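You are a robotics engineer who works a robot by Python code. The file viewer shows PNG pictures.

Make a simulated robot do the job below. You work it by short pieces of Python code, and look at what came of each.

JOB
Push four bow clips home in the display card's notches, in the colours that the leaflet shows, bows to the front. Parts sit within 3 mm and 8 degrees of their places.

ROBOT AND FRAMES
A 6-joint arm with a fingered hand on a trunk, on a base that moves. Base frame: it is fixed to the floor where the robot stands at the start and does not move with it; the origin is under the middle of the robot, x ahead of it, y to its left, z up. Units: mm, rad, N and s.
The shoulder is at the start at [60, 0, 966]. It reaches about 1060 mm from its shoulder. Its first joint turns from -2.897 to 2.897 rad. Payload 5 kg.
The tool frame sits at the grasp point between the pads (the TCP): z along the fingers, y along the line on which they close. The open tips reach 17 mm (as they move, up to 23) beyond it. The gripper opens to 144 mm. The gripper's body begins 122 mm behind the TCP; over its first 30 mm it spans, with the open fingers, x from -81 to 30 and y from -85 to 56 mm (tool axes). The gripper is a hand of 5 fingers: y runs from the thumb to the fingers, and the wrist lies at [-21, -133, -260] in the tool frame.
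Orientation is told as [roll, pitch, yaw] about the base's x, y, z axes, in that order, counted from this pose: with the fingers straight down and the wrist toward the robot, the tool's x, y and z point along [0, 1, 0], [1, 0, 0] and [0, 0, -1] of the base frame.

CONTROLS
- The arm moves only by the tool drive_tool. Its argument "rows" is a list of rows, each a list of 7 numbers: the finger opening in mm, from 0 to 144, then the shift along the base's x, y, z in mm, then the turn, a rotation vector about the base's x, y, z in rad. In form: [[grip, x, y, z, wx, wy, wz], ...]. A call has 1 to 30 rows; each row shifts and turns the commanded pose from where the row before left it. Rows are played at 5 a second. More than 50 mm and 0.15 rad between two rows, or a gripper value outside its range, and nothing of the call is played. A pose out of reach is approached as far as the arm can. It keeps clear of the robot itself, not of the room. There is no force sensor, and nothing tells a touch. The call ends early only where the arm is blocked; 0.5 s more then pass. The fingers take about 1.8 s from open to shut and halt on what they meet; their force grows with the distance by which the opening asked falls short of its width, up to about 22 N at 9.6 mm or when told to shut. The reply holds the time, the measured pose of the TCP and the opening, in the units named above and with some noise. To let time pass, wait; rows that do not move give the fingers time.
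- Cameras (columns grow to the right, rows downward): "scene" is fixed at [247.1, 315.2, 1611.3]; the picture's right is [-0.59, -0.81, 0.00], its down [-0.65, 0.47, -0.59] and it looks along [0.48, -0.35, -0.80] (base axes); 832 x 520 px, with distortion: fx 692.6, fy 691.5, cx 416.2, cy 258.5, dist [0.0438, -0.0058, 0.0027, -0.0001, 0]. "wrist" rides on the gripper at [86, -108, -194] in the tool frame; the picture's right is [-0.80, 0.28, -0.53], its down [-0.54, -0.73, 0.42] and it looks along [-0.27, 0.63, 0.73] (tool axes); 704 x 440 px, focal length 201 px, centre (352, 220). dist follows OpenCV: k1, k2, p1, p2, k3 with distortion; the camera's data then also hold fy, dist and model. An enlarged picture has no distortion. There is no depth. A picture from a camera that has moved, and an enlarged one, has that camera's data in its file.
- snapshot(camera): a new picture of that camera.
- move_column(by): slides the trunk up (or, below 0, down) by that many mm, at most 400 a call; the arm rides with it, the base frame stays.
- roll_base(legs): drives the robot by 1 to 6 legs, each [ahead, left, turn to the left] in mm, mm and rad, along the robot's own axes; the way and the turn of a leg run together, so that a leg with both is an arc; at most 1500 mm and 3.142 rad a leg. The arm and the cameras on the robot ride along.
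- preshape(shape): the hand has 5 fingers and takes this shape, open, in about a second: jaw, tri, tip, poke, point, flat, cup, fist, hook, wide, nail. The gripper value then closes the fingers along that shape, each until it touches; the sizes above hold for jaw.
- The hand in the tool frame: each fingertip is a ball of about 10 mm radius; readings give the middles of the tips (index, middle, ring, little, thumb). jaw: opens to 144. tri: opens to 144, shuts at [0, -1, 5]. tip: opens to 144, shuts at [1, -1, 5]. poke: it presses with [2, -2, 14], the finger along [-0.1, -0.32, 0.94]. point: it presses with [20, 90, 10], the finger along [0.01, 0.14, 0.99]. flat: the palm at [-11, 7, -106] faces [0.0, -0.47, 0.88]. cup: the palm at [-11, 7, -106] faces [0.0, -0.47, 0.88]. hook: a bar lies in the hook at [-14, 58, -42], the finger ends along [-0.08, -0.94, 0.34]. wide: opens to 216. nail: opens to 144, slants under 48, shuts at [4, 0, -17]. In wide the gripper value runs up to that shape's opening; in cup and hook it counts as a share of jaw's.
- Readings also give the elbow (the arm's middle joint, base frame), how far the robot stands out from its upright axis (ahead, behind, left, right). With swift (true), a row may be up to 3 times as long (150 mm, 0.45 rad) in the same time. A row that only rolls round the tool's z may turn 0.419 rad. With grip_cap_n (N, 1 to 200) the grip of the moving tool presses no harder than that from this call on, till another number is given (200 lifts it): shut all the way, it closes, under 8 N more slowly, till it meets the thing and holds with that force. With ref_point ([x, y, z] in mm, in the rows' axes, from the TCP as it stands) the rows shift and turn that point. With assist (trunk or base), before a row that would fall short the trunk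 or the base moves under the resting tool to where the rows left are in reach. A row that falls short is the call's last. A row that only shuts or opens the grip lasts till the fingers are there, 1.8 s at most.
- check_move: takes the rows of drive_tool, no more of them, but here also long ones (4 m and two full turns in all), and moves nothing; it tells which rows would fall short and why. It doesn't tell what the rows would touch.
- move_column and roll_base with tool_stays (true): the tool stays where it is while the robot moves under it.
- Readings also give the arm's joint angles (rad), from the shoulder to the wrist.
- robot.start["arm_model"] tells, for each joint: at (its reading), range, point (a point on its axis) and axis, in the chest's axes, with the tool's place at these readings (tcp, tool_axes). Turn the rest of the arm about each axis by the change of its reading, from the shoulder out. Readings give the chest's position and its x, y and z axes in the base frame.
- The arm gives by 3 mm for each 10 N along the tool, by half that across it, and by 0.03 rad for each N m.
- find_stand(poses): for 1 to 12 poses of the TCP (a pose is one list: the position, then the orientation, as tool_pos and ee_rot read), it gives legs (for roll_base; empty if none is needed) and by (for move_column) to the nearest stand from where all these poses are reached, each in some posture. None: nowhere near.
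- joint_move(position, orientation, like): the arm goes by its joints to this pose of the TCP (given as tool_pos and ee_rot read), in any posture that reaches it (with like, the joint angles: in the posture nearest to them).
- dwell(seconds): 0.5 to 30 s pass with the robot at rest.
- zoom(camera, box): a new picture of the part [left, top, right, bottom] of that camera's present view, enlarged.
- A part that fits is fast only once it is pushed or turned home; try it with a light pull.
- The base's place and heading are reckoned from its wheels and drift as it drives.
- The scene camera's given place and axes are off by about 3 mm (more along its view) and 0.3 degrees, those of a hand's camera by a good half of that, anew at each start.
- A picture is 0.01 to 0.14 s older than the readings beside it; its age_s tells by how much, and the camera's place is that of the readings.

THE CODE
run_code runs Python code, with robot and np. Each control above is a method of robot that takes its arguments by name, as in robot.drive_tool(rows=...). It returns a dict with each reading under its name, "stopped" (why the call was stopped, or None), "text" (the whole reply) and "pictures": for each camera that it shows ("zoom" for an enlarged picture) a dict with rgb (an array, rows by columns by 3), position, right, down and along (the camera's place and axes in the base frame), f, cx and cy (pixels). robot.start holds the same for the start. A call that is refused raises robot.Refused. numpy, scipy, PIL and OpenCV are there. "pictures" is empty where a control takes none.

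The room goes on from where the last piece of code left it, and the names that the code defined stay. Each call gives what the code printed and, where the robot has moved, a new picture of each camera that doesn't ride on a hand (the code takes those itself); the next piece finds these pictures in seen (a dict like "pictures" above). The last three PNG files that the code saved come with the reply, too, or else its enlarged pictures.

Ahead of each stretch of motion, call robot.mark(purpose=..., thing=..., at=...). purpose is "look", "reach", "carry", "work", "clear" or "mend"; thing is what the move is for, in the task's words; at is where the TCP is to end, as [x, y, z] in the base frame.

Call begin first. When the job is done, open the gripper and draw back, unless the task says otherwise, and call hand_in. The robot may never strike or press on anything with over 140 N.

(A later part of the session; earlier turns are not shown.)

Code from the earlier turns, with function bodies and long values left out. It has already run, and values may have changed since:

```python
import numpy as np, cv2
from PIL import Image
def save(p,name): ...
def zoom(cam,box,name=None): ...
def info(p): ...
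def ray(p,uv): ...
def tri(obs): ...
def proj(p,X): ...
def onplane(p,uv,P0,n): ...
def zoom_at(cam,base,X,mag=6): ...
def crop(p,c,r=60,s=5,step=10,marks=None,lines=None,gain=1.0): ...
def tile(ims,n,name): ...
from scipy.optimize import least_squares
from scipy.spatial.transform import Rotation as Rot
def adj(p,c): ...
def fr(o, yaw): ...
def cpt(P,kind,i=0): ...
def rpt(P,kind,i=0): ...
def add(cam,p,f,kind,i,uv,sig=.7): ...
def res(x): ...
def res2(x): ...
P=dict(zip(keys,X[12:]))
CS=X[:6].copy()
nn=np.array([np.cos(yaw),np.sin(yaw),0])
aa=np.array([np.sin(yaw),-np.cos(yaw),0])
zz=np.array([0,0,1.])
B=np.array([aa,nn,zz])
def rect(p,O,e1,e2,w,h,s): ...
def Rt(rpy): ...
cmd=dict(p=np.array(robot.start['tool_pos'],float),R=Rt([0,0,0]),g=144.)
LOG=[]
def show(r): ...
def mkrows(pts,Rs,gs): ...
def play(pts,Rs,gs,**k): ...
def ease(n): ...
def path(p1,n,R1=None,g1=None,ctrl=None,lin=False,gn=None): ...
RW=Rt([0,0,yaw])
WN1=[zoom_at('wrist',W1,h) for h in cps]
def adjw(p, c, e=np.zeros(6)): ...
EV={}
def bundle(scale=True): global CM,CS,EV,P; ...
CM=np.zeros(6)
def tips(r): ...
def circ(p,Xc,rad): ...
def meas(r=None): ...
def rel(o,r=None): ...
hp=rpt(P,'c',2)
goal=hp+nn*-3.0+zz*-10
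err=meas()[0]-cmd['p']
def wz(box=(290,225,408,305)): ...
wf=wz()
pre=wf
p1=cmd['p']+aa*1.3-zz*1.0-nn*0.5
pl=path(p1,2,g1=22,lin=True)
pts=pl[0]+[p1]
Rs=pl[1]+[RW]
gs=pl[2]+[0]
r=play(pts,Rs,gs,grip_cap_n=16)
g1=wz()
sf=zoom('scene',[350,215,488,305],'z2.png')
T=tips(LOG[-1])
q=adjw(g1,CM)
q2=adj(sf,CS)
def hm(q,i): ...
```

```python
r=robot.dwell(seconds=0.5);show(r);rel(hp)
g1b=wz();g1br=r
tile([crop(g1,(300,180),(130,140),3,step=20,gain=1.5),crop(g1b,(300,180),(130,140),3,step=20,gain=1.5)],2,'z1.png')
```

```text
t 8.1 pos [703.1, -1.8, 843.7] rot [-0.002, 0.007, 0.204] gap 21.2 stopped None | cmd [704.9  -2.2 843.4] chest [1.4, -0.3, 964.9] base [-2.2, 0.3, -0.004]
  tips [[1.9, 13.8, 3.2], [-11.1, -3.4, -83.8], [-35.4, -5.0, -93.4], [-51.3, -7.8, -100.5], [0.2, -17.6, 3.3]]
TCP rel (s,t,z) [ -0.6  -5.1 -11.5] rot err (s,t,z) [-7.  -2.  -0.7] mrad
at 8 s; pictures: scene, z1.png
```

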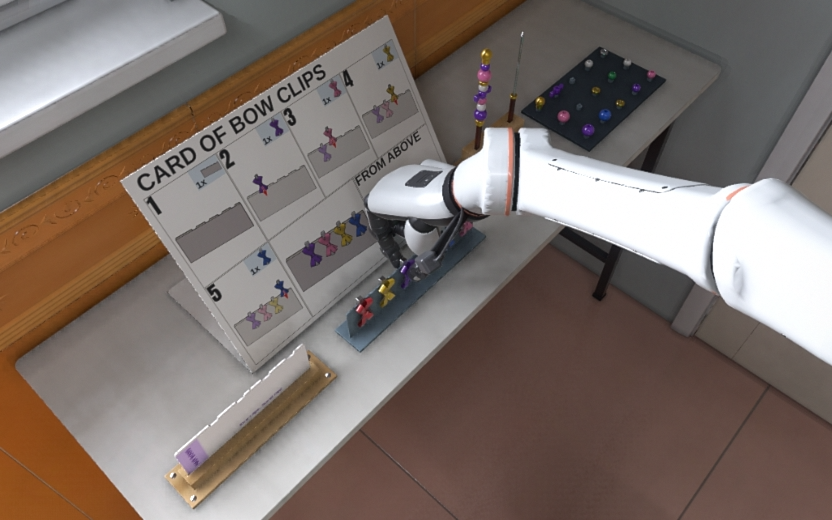

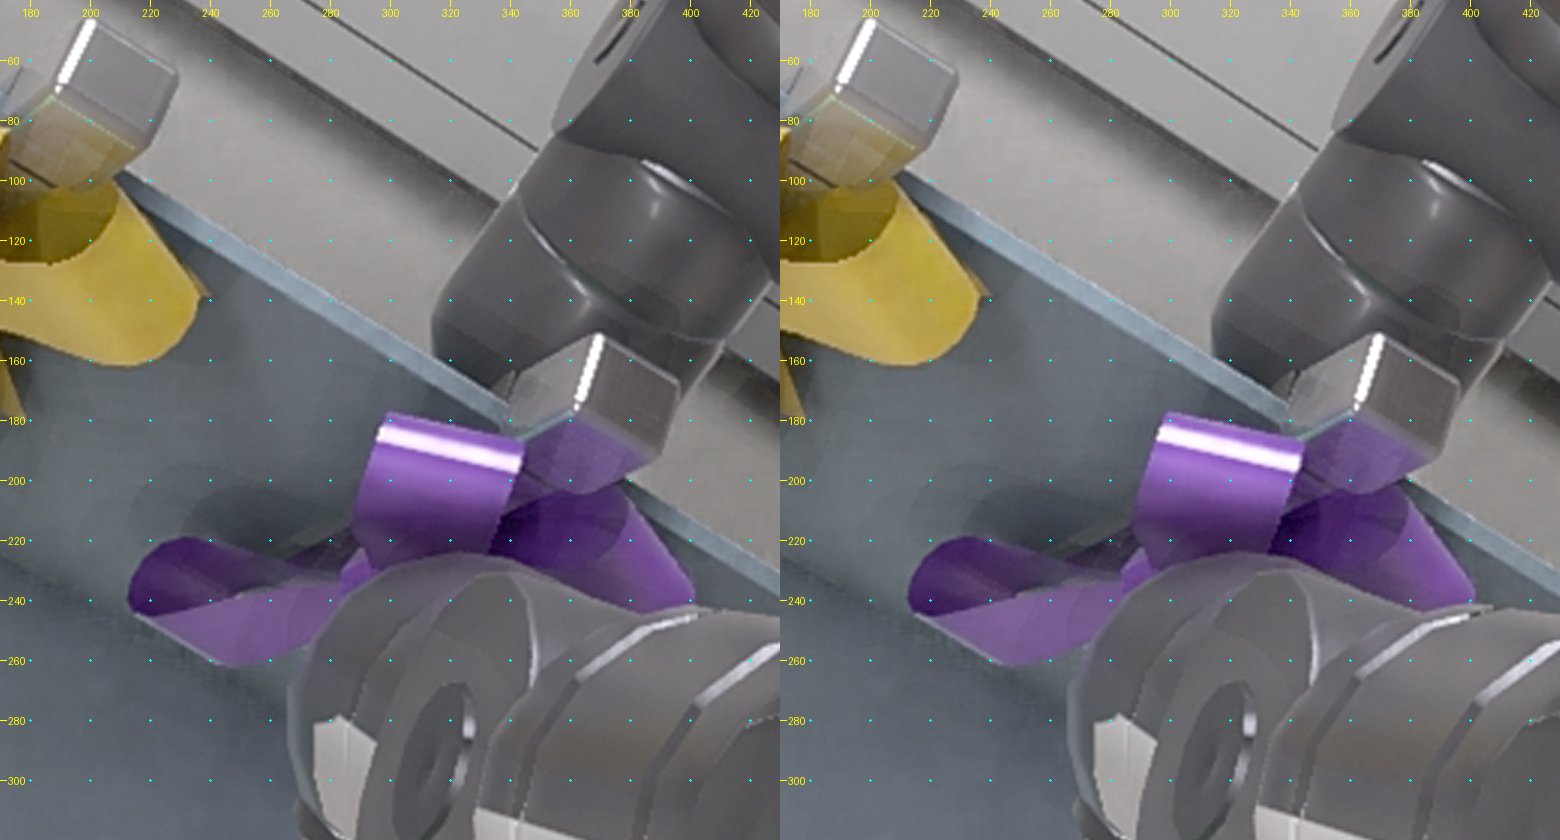

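```python
N=[cpt(P,'c',i) for i in range(4)]
robot.mark(purpose='carry',thing='purple bow clip',at=[float(v) for v in N[0]-nn*5+zz*(11-11.5)])
r=play(*path(cmd['p']+zz*16-nn*1.0,4));rel(hp)
l1=wz();l1r=r
sf=zoom('scene',[350,215,488,305],'z2.png')
tile([crop(g1b,(300,180),(130,140),3,step=20,gain=1.5),crop(l1,(300,180),(130,140),3,step=20,gain=1.5)],2,'z1.png')
```

```text
t 9.2 pos [703.1, -4.1, 860.5] rot [0.0, 0.005, 0.203] gap 20.7 stopped None | cmd [703.9  -2.4 859.4] chest [1.7, -0.2, 964.9] base [-2.2, 0.3, -0.004]
  tips [[2.0, 14.9, 4.3], [-11.1, -3.4, -83.8], [-35.4, -5.0, -93.4], [-51.3, -7.8, -100.5], [0.1, -16.2, 2.5]]
TCP rel (s,t,z) [ 1.6 -5.5  5.3] rot err (s,t,z) [-5.   0.  -1.7] mrad
at 9 s; pictures: scene, z2.png, z1.png
```

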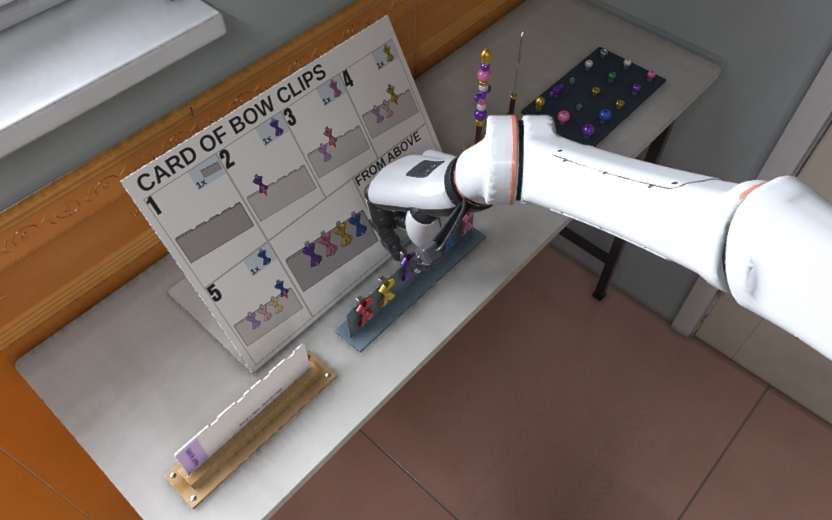

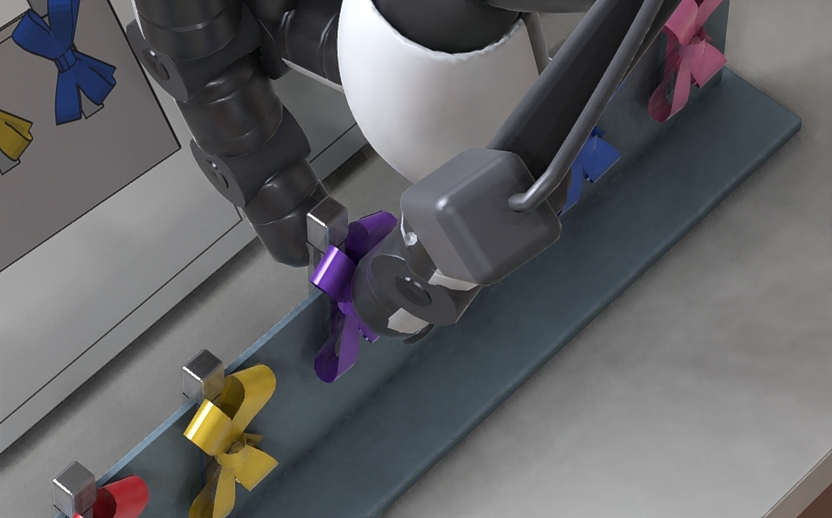

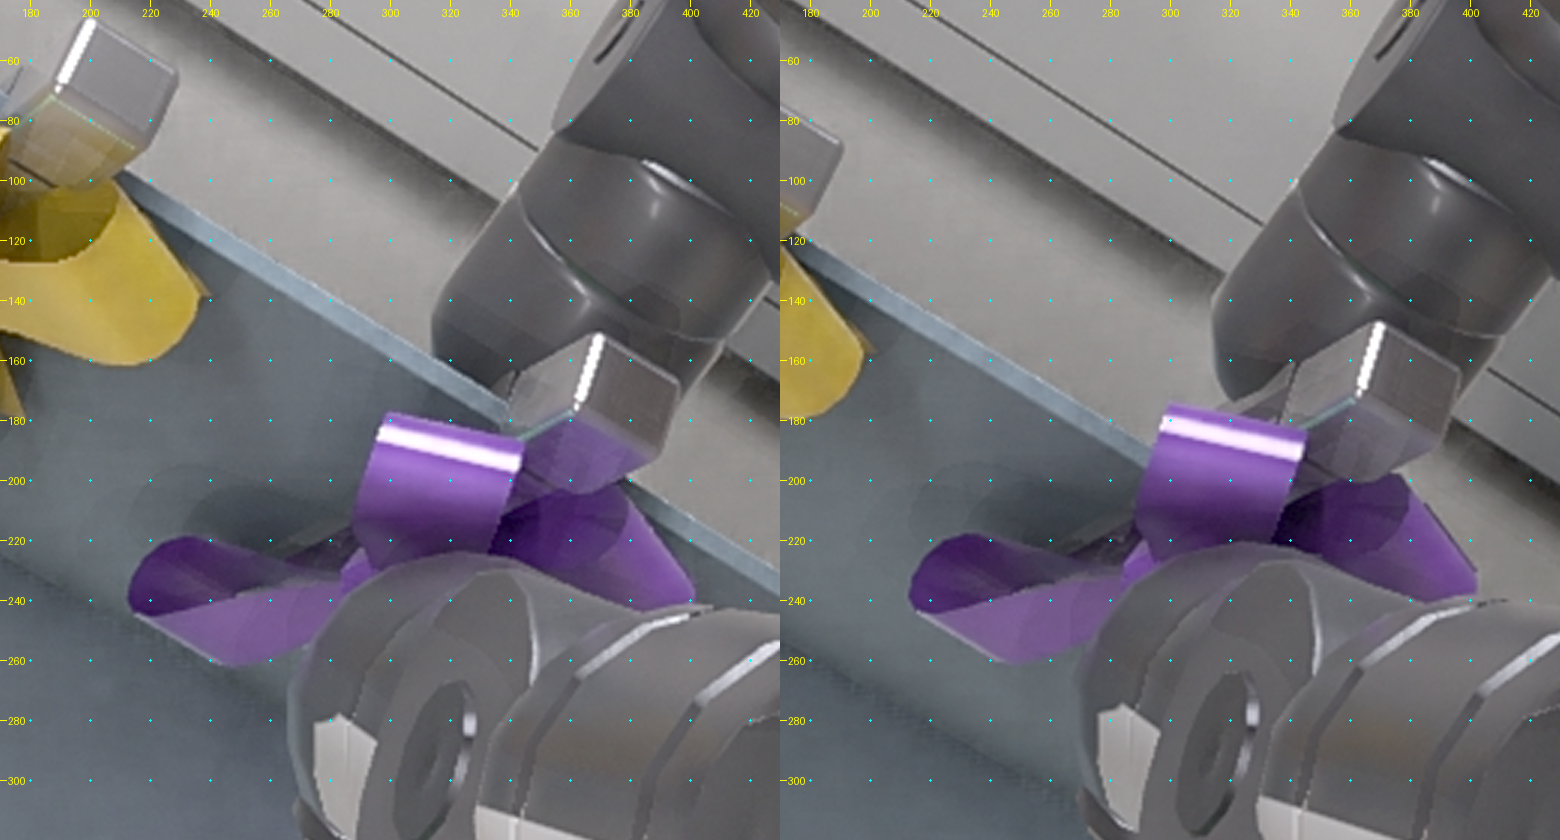

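```python
r=play(*path(cmd['p']+zz*50,7));rel(hp)
l2=wz();l2r=r
sf2=zoom('scene',[350,205,488,295],'z2.png')
tile([crop(g1b,(300,180),(130,140),3,step=20,gain=1.5),crop(l2,(300,180),(130,140),3,step=20,gain=1.5)],2,'z1.png')
```

```text
t 10.9 pos [703.0, -2.9, 910.0] rot [0.0, 0.005, 0.203] gap 20.4 stopped None | cmd [703.9  -2.4 909.4] chest [1.6, -0.2, 964.8] base [-2.2, 0.3, -0.004]
  tips [[2.0, 15.9, 3.8], [-11.1, -3.4, -83.8], [-35.4, -5.0, -93.4], [-51.3, -7.8, -100.5], [0.1, -16.2, 2.5]]
TCP rel (s,t,z) [ 0.5 -5.4 54.8] rot err (s,t,z) [-5.   0.  -1.7] mrad
at 11 s; pictures: scene, z2.png, z1.png
```

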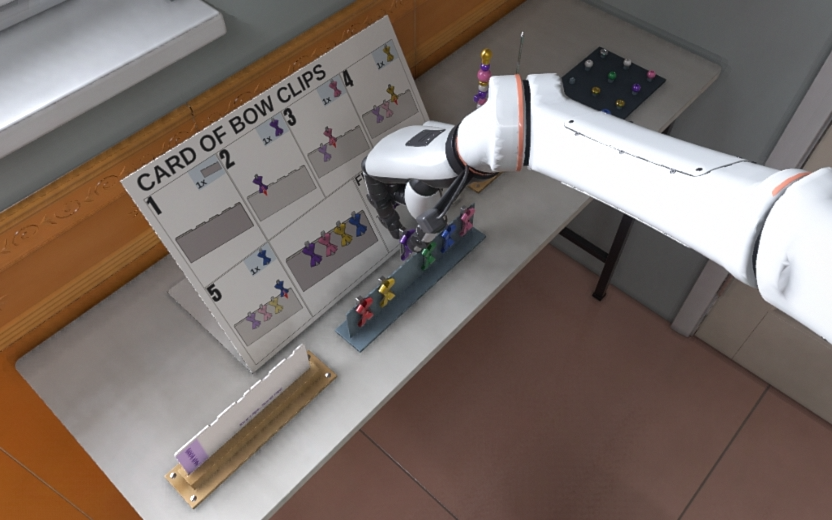

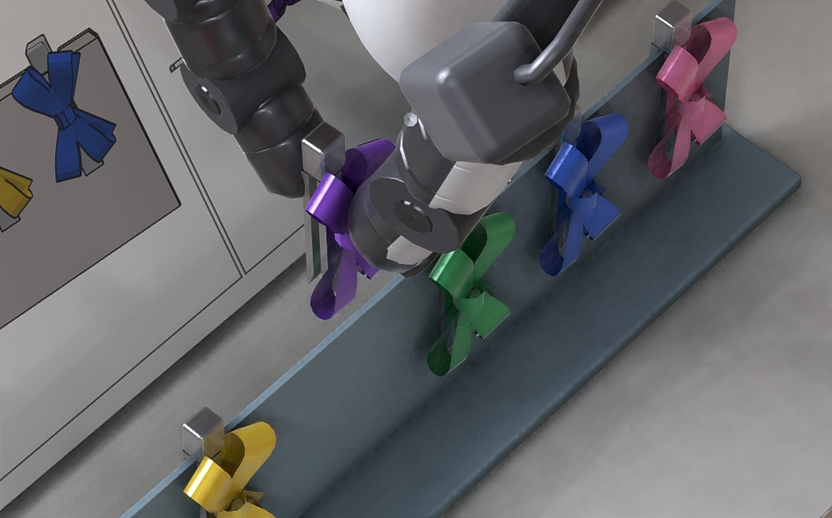

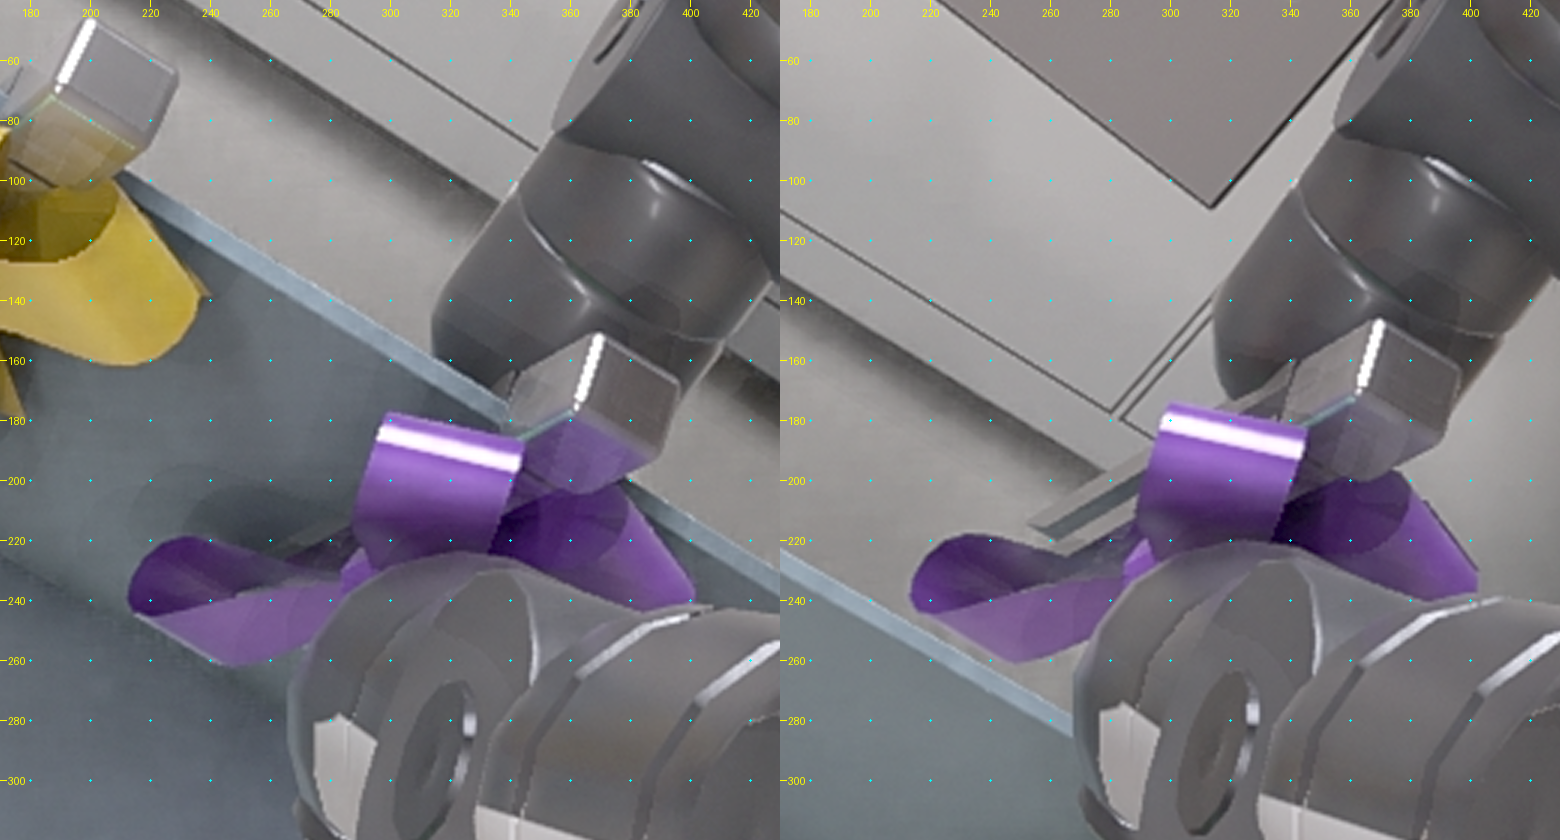

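```python
sl=zoom('scene',[385,222,425,262]);wl=zoom('wrist',[320,245,365,275])
tile([crop(sf2,(325,225),(60,110),4,step=10,gain=1.2),crop(l2,(290,205),(90,70),6,step=10,gain=1.2)],2,'z1.png')
save(sl,'z2.png');save(wl,'z3.png')
```

```text
at 11 s; pictures: z2.png, z3.png
```

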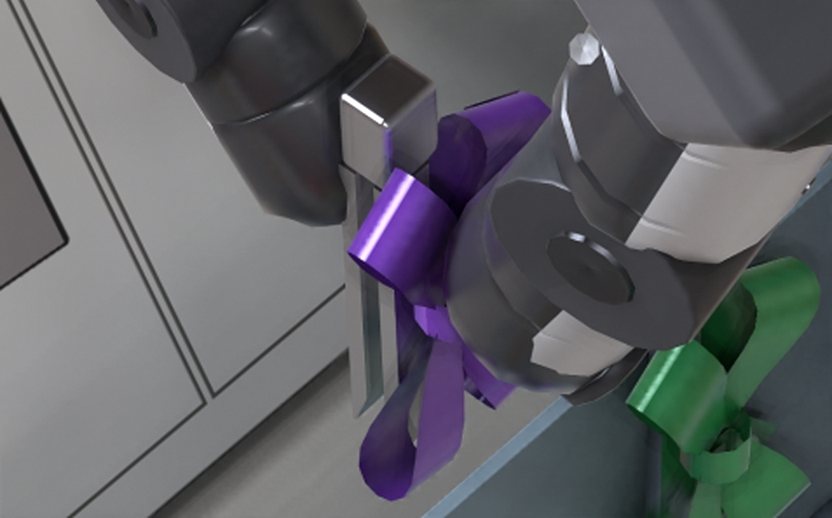

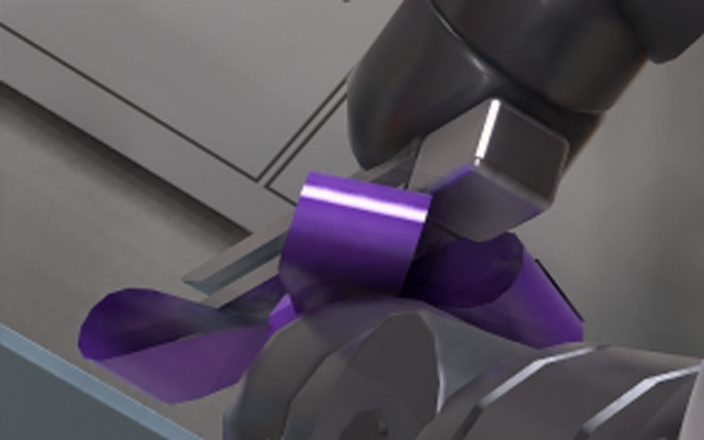

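```python
tile([crop(sl,(375,390),(50,50),8,step=10,gain=1.3),crop(wl,(215,290),(50,50),8,step=10,gain=1.3),crop(sl,(385,120),(66,66),6,step=10,gain=1.3),crop(wl,(490,160),(100,80),4,step=20,gain=1.3)],2,'z1.png')
```

```text
at 11 s; pictures: z1.png
```

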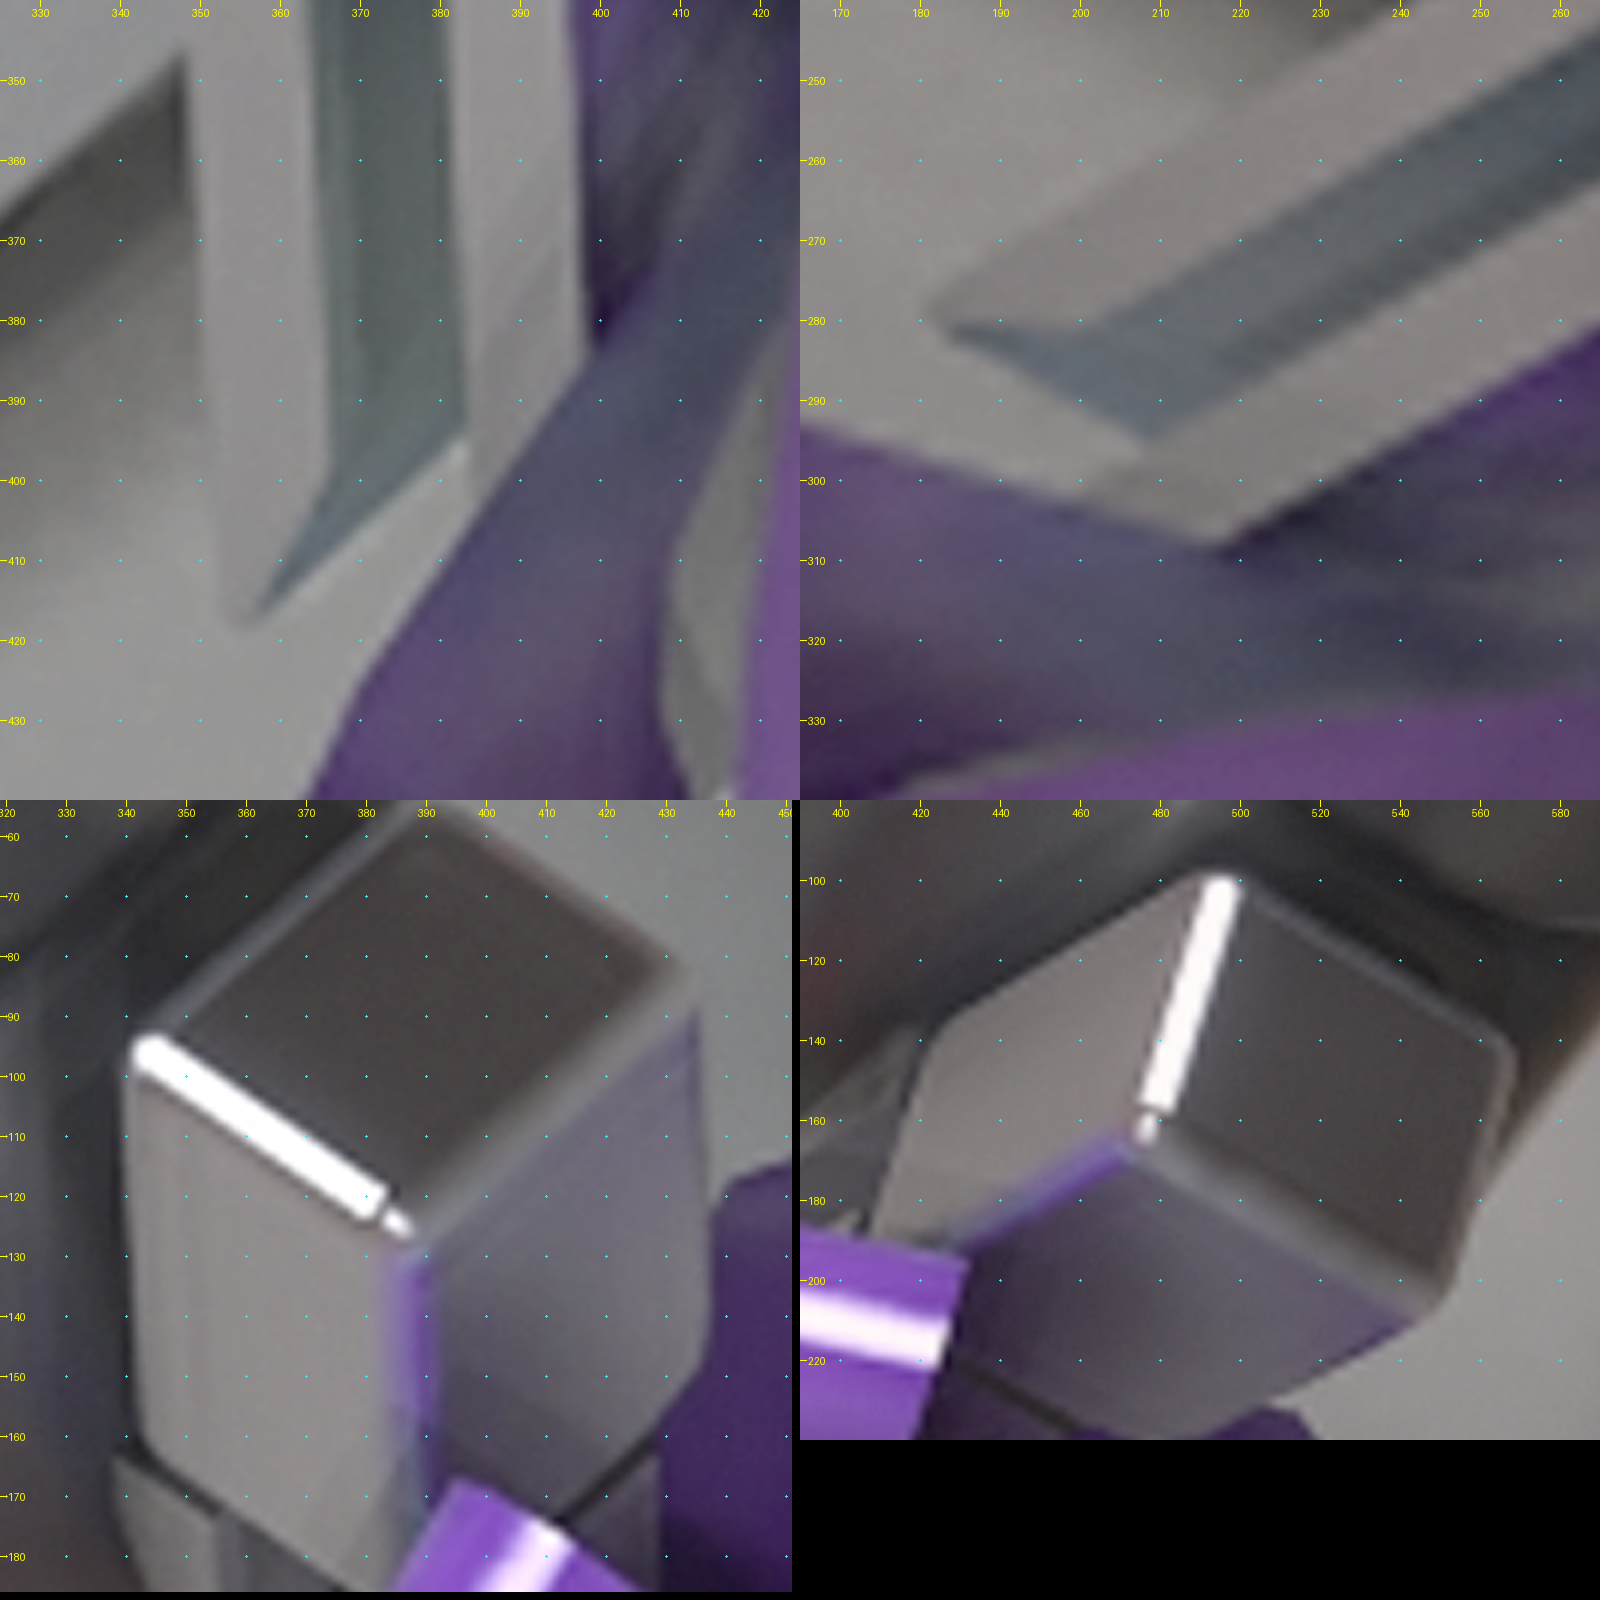

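```python
from scipy.ndimage import map_coordinates, gaussian_filter
FC=fr([P['cx'],P['cy'],P['cz']],P['cyaw'])
def card_edges():
    prof=[(-53,0),(-51.1,4)]
    for i in range(4):
        s=38*i;prof+=[(s-6.67,4),(s-4.75,0),(s+4.75,0),(s+6.67,4)]
    prof+=[(135.1,4),(137,0)]
    E=[];h=P['ct']/2
    for (s0,z0),(s1,z1) in zip(prof[:-1],prof[1:]):
        E.append((FC(s0,-h,z0),FC(s1,-h,z1),'f' if z0==z1 else 'sf'))
        E.append((FC(s0,h,z0),FC(s1,h,z1),'b' if z0==z1 else 'sb'))
    for s,z in prof[1:-1]:
        if z==4:E.append((FC(s,-h,z),FC(s,h,z),'x'))
    E.append((FC(137,-h,0),FC(137,-h,-40),'e'));E.append((FC(-53,-h,0),FC(-53,-h,-40),'e'))
    return E
CE=card_edges()
def fit_card(zs,e0=None,skip=None,verbose=True,prior=(.7,.002)):
    e=np.zeros(6) if e0 is None else e0.copy()
    G=[gaussian_filter(p['rgb'].astype(float).mean(2),.7) for p in zs]
    pts=[]
    for A,Bq,kind in CE:
        L=np.linalg.norm(Bq-A);n=max(2,int(L/(1.5 if kind in'fbe' else .5)))
        m=min(.3,.8/L)
        for t in np.linspace(m,1-m,n):pts.append((A+(Bq-A)*t,(Bq-A)/L,kind))
    for rad,kinds in[(9,('f','b')),(5,('f','b')),(7,('f','b','sf','x','e')),(3,('f','b','sf','sb','x','e')),(2,('f','b','sf','sb','x','e'))]:
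        M=[]
        for k,(p,g) in enumerate(zip(zs,G)):
            q=adjw(p,CM,e);H,Wd=g.shape
            XX=np.array([a for a,_,_ in pts]);DD=np.array([d for _,d,_ in pts])
            uv=proj(q,XX);tv=proj(q,XX+DD*.1)-uv;tv/=np.linalg.norm(tv,axis=1)[:,None];nv=np.c_[-tv[:,1],tv[:,0]]
            for j,(Xp,d,kind) in enumerate(pts):
                if kind not in kinds or not(12<uv[j,0]<Wd-12 and 12<uv[j,1]<H-12):continue
                if skip and skip(p,uv[j],Xp):continue
                ts=np.arange(-rad-1,rad+1.01,.25);c=uv[j]+ts[:,None]*nv[j]
                pr=map_coordinates(g,[c[:,1],c[:,0]],order=1);gr=(pr[4:]-pr[:-4]);tt=ts[2:-2]
                sc=-gr if kind=='f' else gr if kind=='b' else np.abs(gr)
                i=np.argmax(sc)
                if sc[i]<6 or i<2 or i>len(sc)-3:continue
                lo=max(0,i-5);w=np.clip(sc[lo:i+6]-sc[i]*.5,0,None);t0=(w*tt[lo:i+6]).sum()/w.sum()
                M.append((k,Xp,uv[j]+t0*nv[j],nv[j],kind))
        ks=np.array([m[0] for m in M]);XX=np.array([m[1] for m in M]);UU=np.array([m[2] for m in M]);NN=np.array([m[3] for m in M])
        def rs(e,pri=True):
            r=np.zeros(len(M))
            for k,p in enumerate(zs):
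                i=ks==k
                if i.any():r[i]=((proj(adjw(p,CM,e),XX[i])-UU[i])*NN[i]).sum(1)
            return np.r_[r/1.0,e[:3]/prior[0],e[3:]/prior[1]] if pri else r
        s=least_squares(rs,e,loss='soft_l1',f_scale=.7,x_scale=[1,1,1,.004,.004,.004]);e=s.x
    r=rs(e,False)
    if verbose:print('card fit n',len(M),'med',np.round(np.median(np.abs(r)),2),'e(s,t,z)',np.round(B@e[:3],2),'rot mrad',np.round(B@e[3:]*1000,2))
    return e
def draw_card(p,e):
    q=adjw(p,CM,e);return [proj(q,np.array([a,b])) for a,b,_ in CE]
e1=fit_card(WN1);print(np.round(B@EV['w1'][:3],2),B@EV['w1'][3:]*1000)
pp=[(369.5,152),(362.3,175.5),(299,177.5),(345,187),(214,244),(248,261.5)]
tile([crop(im,c,(25,25),8,step=10,gain=1.3) for im in (g1b,l2) for c in[(367,163),(305,185),(340,190),(230,240)]]+[crop(g1b,(205,68),(25,25),8,gain=1.3),crop(pre,(365,180),(25,25),8,gain=1.3),crop(pre,(197,75),(25,25),8,gain=1.3),crop(l2,(268,213),(25,25),8,gain=1.3)],4,'z1.png')
```

```text
card fit n 838 med 0.28 e(s,t,z) [ 0.1 -0.5  1.2] rot mrad [ 3.8 -2.8 -1.1]
[-0.   0.1  0.1] [-0.  0. -0.]
at 11 s; pictures: z1.png
```

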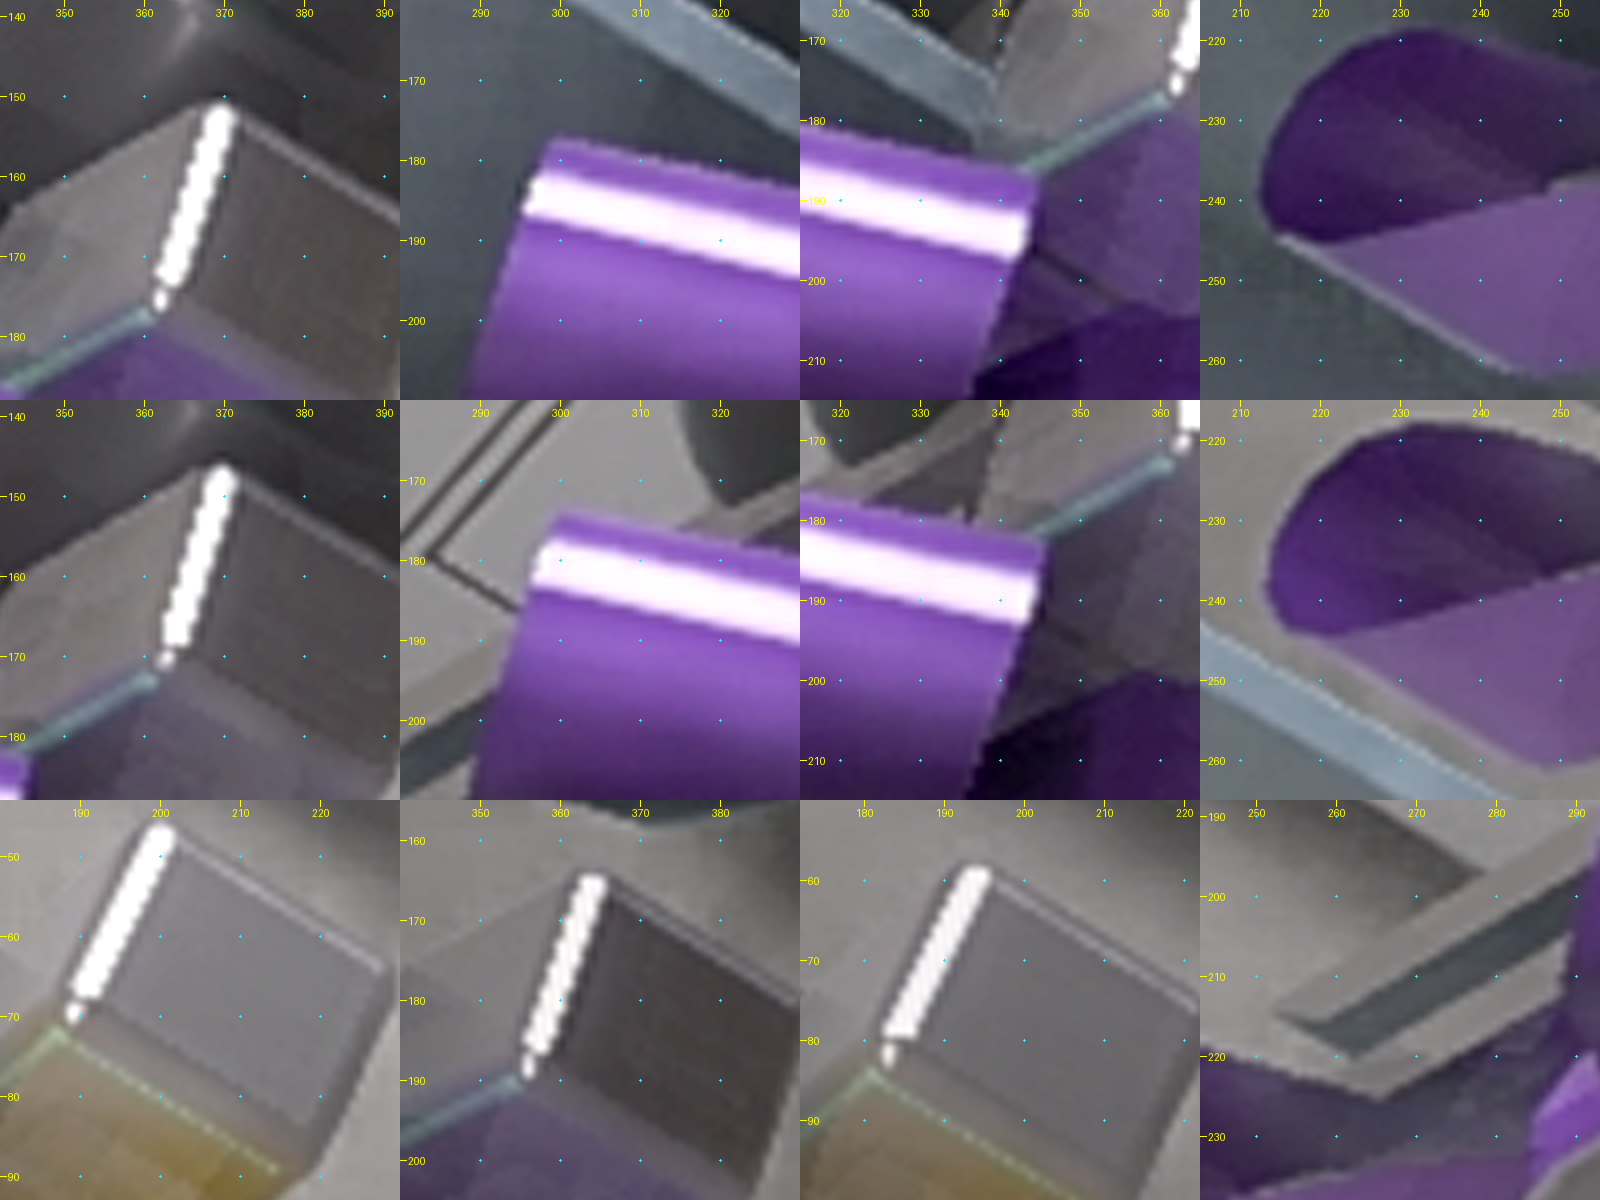

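```python
CL=dict(FL=(-3.27,-2.75,0),BL=(-3.27,2.75,0),LO=(-13.4,-7,-8),LI=(-4.1,-5.8,-4.2),LL=(-12.9,-11,-43.5))
CL={k:np.array(v,float) for k,v in CL.items()}
def fit_rack(p,obs,prior=(.6,.0015)):
    def rs(e):
        q=adjw(p,CM,e);return np.r_[np.concatenate([(proj(q,rpt(P,k,i))[0]-uv)/.4 for k,i,uv in obs]),e[:3]/prior[0],e[3:]/prior[1]]
    s=least_squares(rs,np.zeros(6),x_scale=[1,1,1,.004,.004,.004]);print('rack fit',np.round(B@s.x[:3],2),np.round(B@s.x[3:]*1000,2),np.round(s.fun[:-6]*.4,2));return s.x
epre=fit_rack(pre,[('BL',2,(363.8,165.6)),('FL',2,(356,188.3)),('BL',1,(193.8,59.6)),('FL',1,(183,81.4))])
eg=fit_rack(g1b,[('BL',2,(369.4,152.8)),('FL',2,(362,175.4)),('BL',1,(200,47.6)),('FL',1,(189,69.4))])
def Cm(q):return np.array([q['right'],q['down'],q['along']]).T
qg=adjw(g1b,CM,eg)
# clip pose in camera frame at the grasp
Rc0=Cm(qg).T@B.T;tc0=Cm(qg).T@(hp-qg['position'])
def pc(p,Xc):return np.array([Xc[0]/Xc[2]*p['f']+p['cx'],Xc[1]/Xc[2]*p['f']+p['cy']])
o0=dict(BL=(369.4,152.8),FL=(362,175.4),LO=(298.8,177.2),LI=(344.8,187.2),LL=(214.5,244.3))
for k in CL:
    Xc=Rc0@CL[k]+tc0;print(k,pc(g1b,Xc),o0[k])
    d=np.array([(o0[k][0]-g1b['cx'])/g1b['f'],(o0[k][1]-g1b['cy'])/g1b['f'],1]);CL[k]=Rc0.T@(d*Xc[2]-tc0)
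print(CL)
PIN=np.array([0,-4,-15.])
def fit_clip(p,obs,Rc,tc,sig=(.3,1.5,.7),sr=(.04,.02,.03)):
    def pose(x):
        dR=Rot.from_rotvec(x[3:]).as_matrix();return Rc@dR,tc+Rc@(PIN-dR@PIN+x[:3])
    def rs(x):
        R,t=pose(x);return np.r_[np.concatenate([(pc(p,R@CL[k]+t)-uv)/.4 for k,uv in obs.items()]),x[:3]/sig,x[3:]/sr]
    s=least_squares(rs,np.zeros(6),x_scale=[1,1,1,.03,.03,.03])
    print('clip moved',np.round(s.x[:3],2),'deg',np.round(np.degrees(s.x[3:]),2),'res',np.round(s.fun[:-6]*.4,1));return pose(s.x)
Rc,tc=fit_clip(l2,dict(BL=(369.6,148.2),FL=(362.7,170.3),LO=(299.6,174),LI=(345.8,182.7),LL=(215.2,243.7)),Rc0,tc0)
def hit(p,uv,Rc,tc,ax,val):
    d=Rc.T@np.array([(uv[0]-p['cx'])/p['f'],(uv[1]-p['cy'])/p['f'],1]);o=-Rc.T@tc;return o+d*(val-o[ax])/d[ax]
for uv in[(182.5,281.3),(198,282.5),(181,278),(217,308),(204,299.5)]:print(uv,hit(wl,uv,Rc,tc,0,-3.5),hit(wl,uv,Rc,tc,0,-3.75))
```

```text
rack fit [0.4 0.8 0.5] [ 0.  -0.2  0.4] [ 0.1 -0.  -0.  -0.1  0.1 -0.1 -0.1  0.2]
rack fit [0.9 0.1 0.4] [-0.1  1.  -1.7] [ 0.   0.4 -0.3  0.2  0.1 -0.4  0.3 -0.2]
FL [361.7 175.6] (362, 175.4)
BL [369.4 153.2] (369.4, 152.8)
LO [295.6 179.7] (298.8, 177.2)
LI [343.3 191.9] (344.8, 187.2)
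LL [215.8 238.6] (214.5, 244.3)
{'FL': array([-3.2, -2.7,  0.1]), 'BL': array([-3.3,  2.8,  0. ]), 'LO': array([-13.2,  -6.4,  -7.4]), 'LI': array([-4.4, -5. , -3.6]), 'LL': array([-12.4, -12. , -44.2])}
clip moved [-0.1  0.9 -0.1] deg [-1.  -0.1  1. ] res [-0.1 -0.2  0.   0.3  0.1 -0.2 -0.   0.1  0.   0. ]
(182.5, 281.3) [ -3.5   2.5 -52.3] [ -3.8   2.2 -51.6]
(198, 282.5) [ -3.5   1.2 -48.3] [ -3.8   0.9 -47.6]
(181, 278) [ -3.5   3.1 -53. ] [ -3.8   2.8 -52.3]
(217, 308) [ -3.5  -3.4 -41.5] [ -3.8  -3.7 -40.8]
(204, 299.5) [ -3.5  -1.4 -45.3] [ -3.8  -1.8 -44.6]
at 11 s; pictures: none, as the robot has not moved
```

```python
TIP=np.array([0,-.1,-52.2])
def clip_base(p,Rc,tc,e=np.zeros(6)):
    q=adjw(p,CM,e);return Cm(q)@Rc,q['position']+Cm(q)@tc
def clip_tool(p,r,Rc,tc):
    Rb,tb=clip_base(p,Rc,tc);pt,Rtl=meas(r);return Rtl.T@Rb,Rtl.T@(tb-pt)
Rtc,ttc=clip_tool(l2,l2r,Rc,tc);print(ttc,ttc+Rtc@TIP)
def tool_for(tip):
    R=B.T@Rtc.T;return tip-R@(ttc+Rtc@TIP),R
pg,Rg=tool_for(N[0]+zz*11)
bias=Rot.from_rotvec(B.T@np.array([.005,0,0])).as_matrix()
print(pg,np.degrees(B@Rot.from_matrix(Rg@RW.T).as_rotvec()))
pl=path(pg-zz*1,14,bias@Rg,ctrl=[cmd['p']+zz*22-aa*60,pg+zz*45+aa*10])
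print(np.array(pl[0])[:,2]);print(robot.check_move(rows=mkrows(*pl))['text'])
r=play(*pl);rel(N[0])
Wc=robot.snapshot(camera='wrist')['pictures']['wrist']
Image.fromarray(Wc['rgb']).resize((1408,880),Image.LANCZOS).save('w0.png')
h1=wz();h1r=r;save(h1,'z1.png')
```

```text
[ 0.7  6.5 -9.5] [ 0.6  6.1 42.7]
[638.3 306.4 911.8] [ 0.4  0.1 -1.2]
[910.4 913.1 917.2 922.3 927.7 932.4 935.6 936.5 934.7 930.3 924.2 917.8
 912.7 910.8]
every row is in reach
fingertips at the last pose, as now bent (base frame): [[652.0, 311.0, 907.0], [636.0, 293.0, 995.0], [637.0, 270.0, 1004.0], [638.0, 253.0, 1011.0], [622.0, 303.0, 908.0]]
t 14.6 pos [638.6, 307.2, 910.5] rot [0.003, -0.009, 0.18] gap 20.4 stopped None | cmd [638.3 306.4 910.8] chest [0.7, 1.2, 965.6] base [-2.2, 0.3, -0.004]
  tips [[2.0, 15.9, 3.8], [-11.1, -3.4, -83.8], [-35.4, -5.0, -93.4], [-51.3, -7.8, -100.5], [0.1, -16.2, 2.5]]
TCP rel (s,t,z) [-0.2 -5.9 52.4] rot err (s,t,z) [  9.    2.9 -24.7] mrad
at 15 s; pictures: scene, w0.png, z1.png
```

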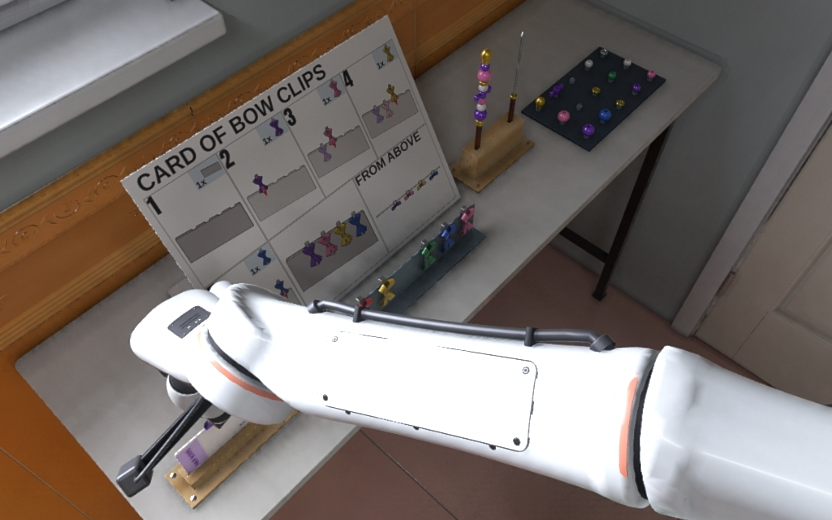

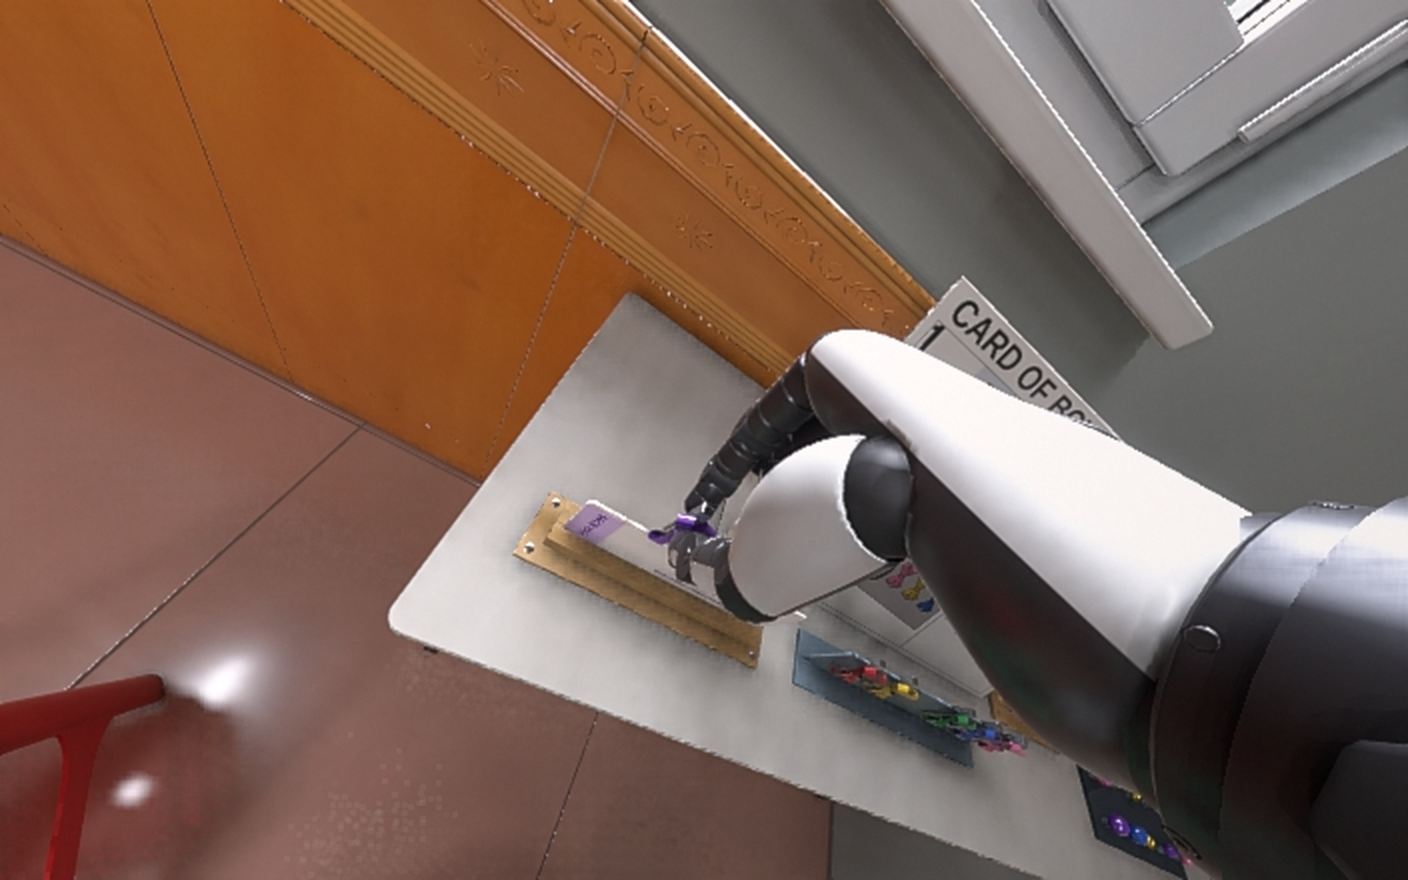

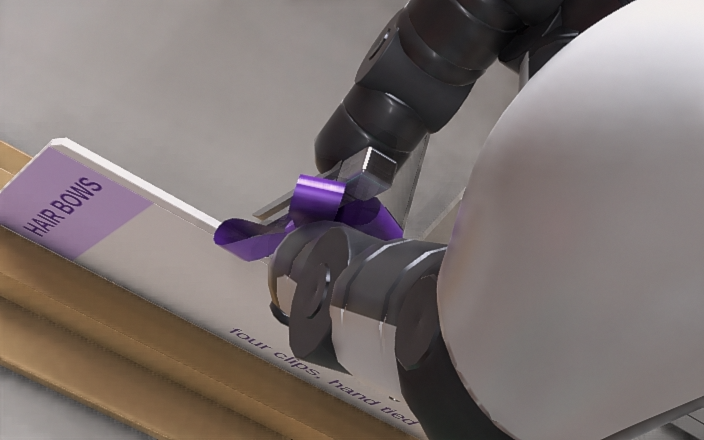

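```python
ha=zoom('wrist',[250,225,368,298]);hb=zoom('wrist',[345,275,463,348])
def mk_skip(occ):
    def sk(p,uv,Xp):
        u=(uv[0]-p['cx'])/p['f']*Wc['f']+Wc['cx'];v=(uv[1]-p['cy'])/p['f']*Wc['f']+Wc['cy']
        return occ(u,v,B@(Xp-N[0]))
    return sk
sk=mk_skip(lambda u,v,x:324<u<398)
eh=fit_card([ha,hb],skip=sk)
def clip_rel(p,Rc,tc,e,n):
    Rb,tb=clip_base(p,Rc,tc,e);print('clip tip rel notch floor',np.round(B@(tb+Rb@TIP-n),2),'head',np.round(B@(tb-n),2),'deg',np.round(np.degrees(B@Rot.from_matrix(Rb@B).as_rotvec()),2));return B@(tb+Rb@TIP-n),Rb
clip_rel(h1,Rc,tc,eh,N[0]);clip_rel(h1,Rc,tc,np.zeros(6),N[0])
def cm(p,Rc,tc):return [pc(p,Rc@x+tc) for x in list(CL.values())+[np.array([-3.55,2.45,-52.2])]]
tile([crop(ha,(400,210),(150,90),5,step=20,lines=draw_card(ha,eh),marks=cm(ha,Rc,tc)),crop(h1,(300,200),(100,75),6,step=20,marks=cm(h1,Rc,tc),gain=1.2)],1,'z1.png')
crop(hb,(330,200),(110,70),6,step=20,lines=draw_card(hb,eh)).save('z2.png')
```

```text
card fit n 106 med 0.17 e(s,t,z) [-0.2  0.4 -0.8] rot mrad [0.3 0.4 0.7]
clip tip rel notch floor [ 0.3  0.8 10.4] head [ 0.4  0.8 62.6] deg [ 0.1  0.  -0.2]
clip tip rel notch floor [ 0.6  0.4 11.2] head [ 0.6  0.4 63.4] deg [ 0.1  0.  -0.3]
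at 15 s; pictures: z1.png, z2.png
```

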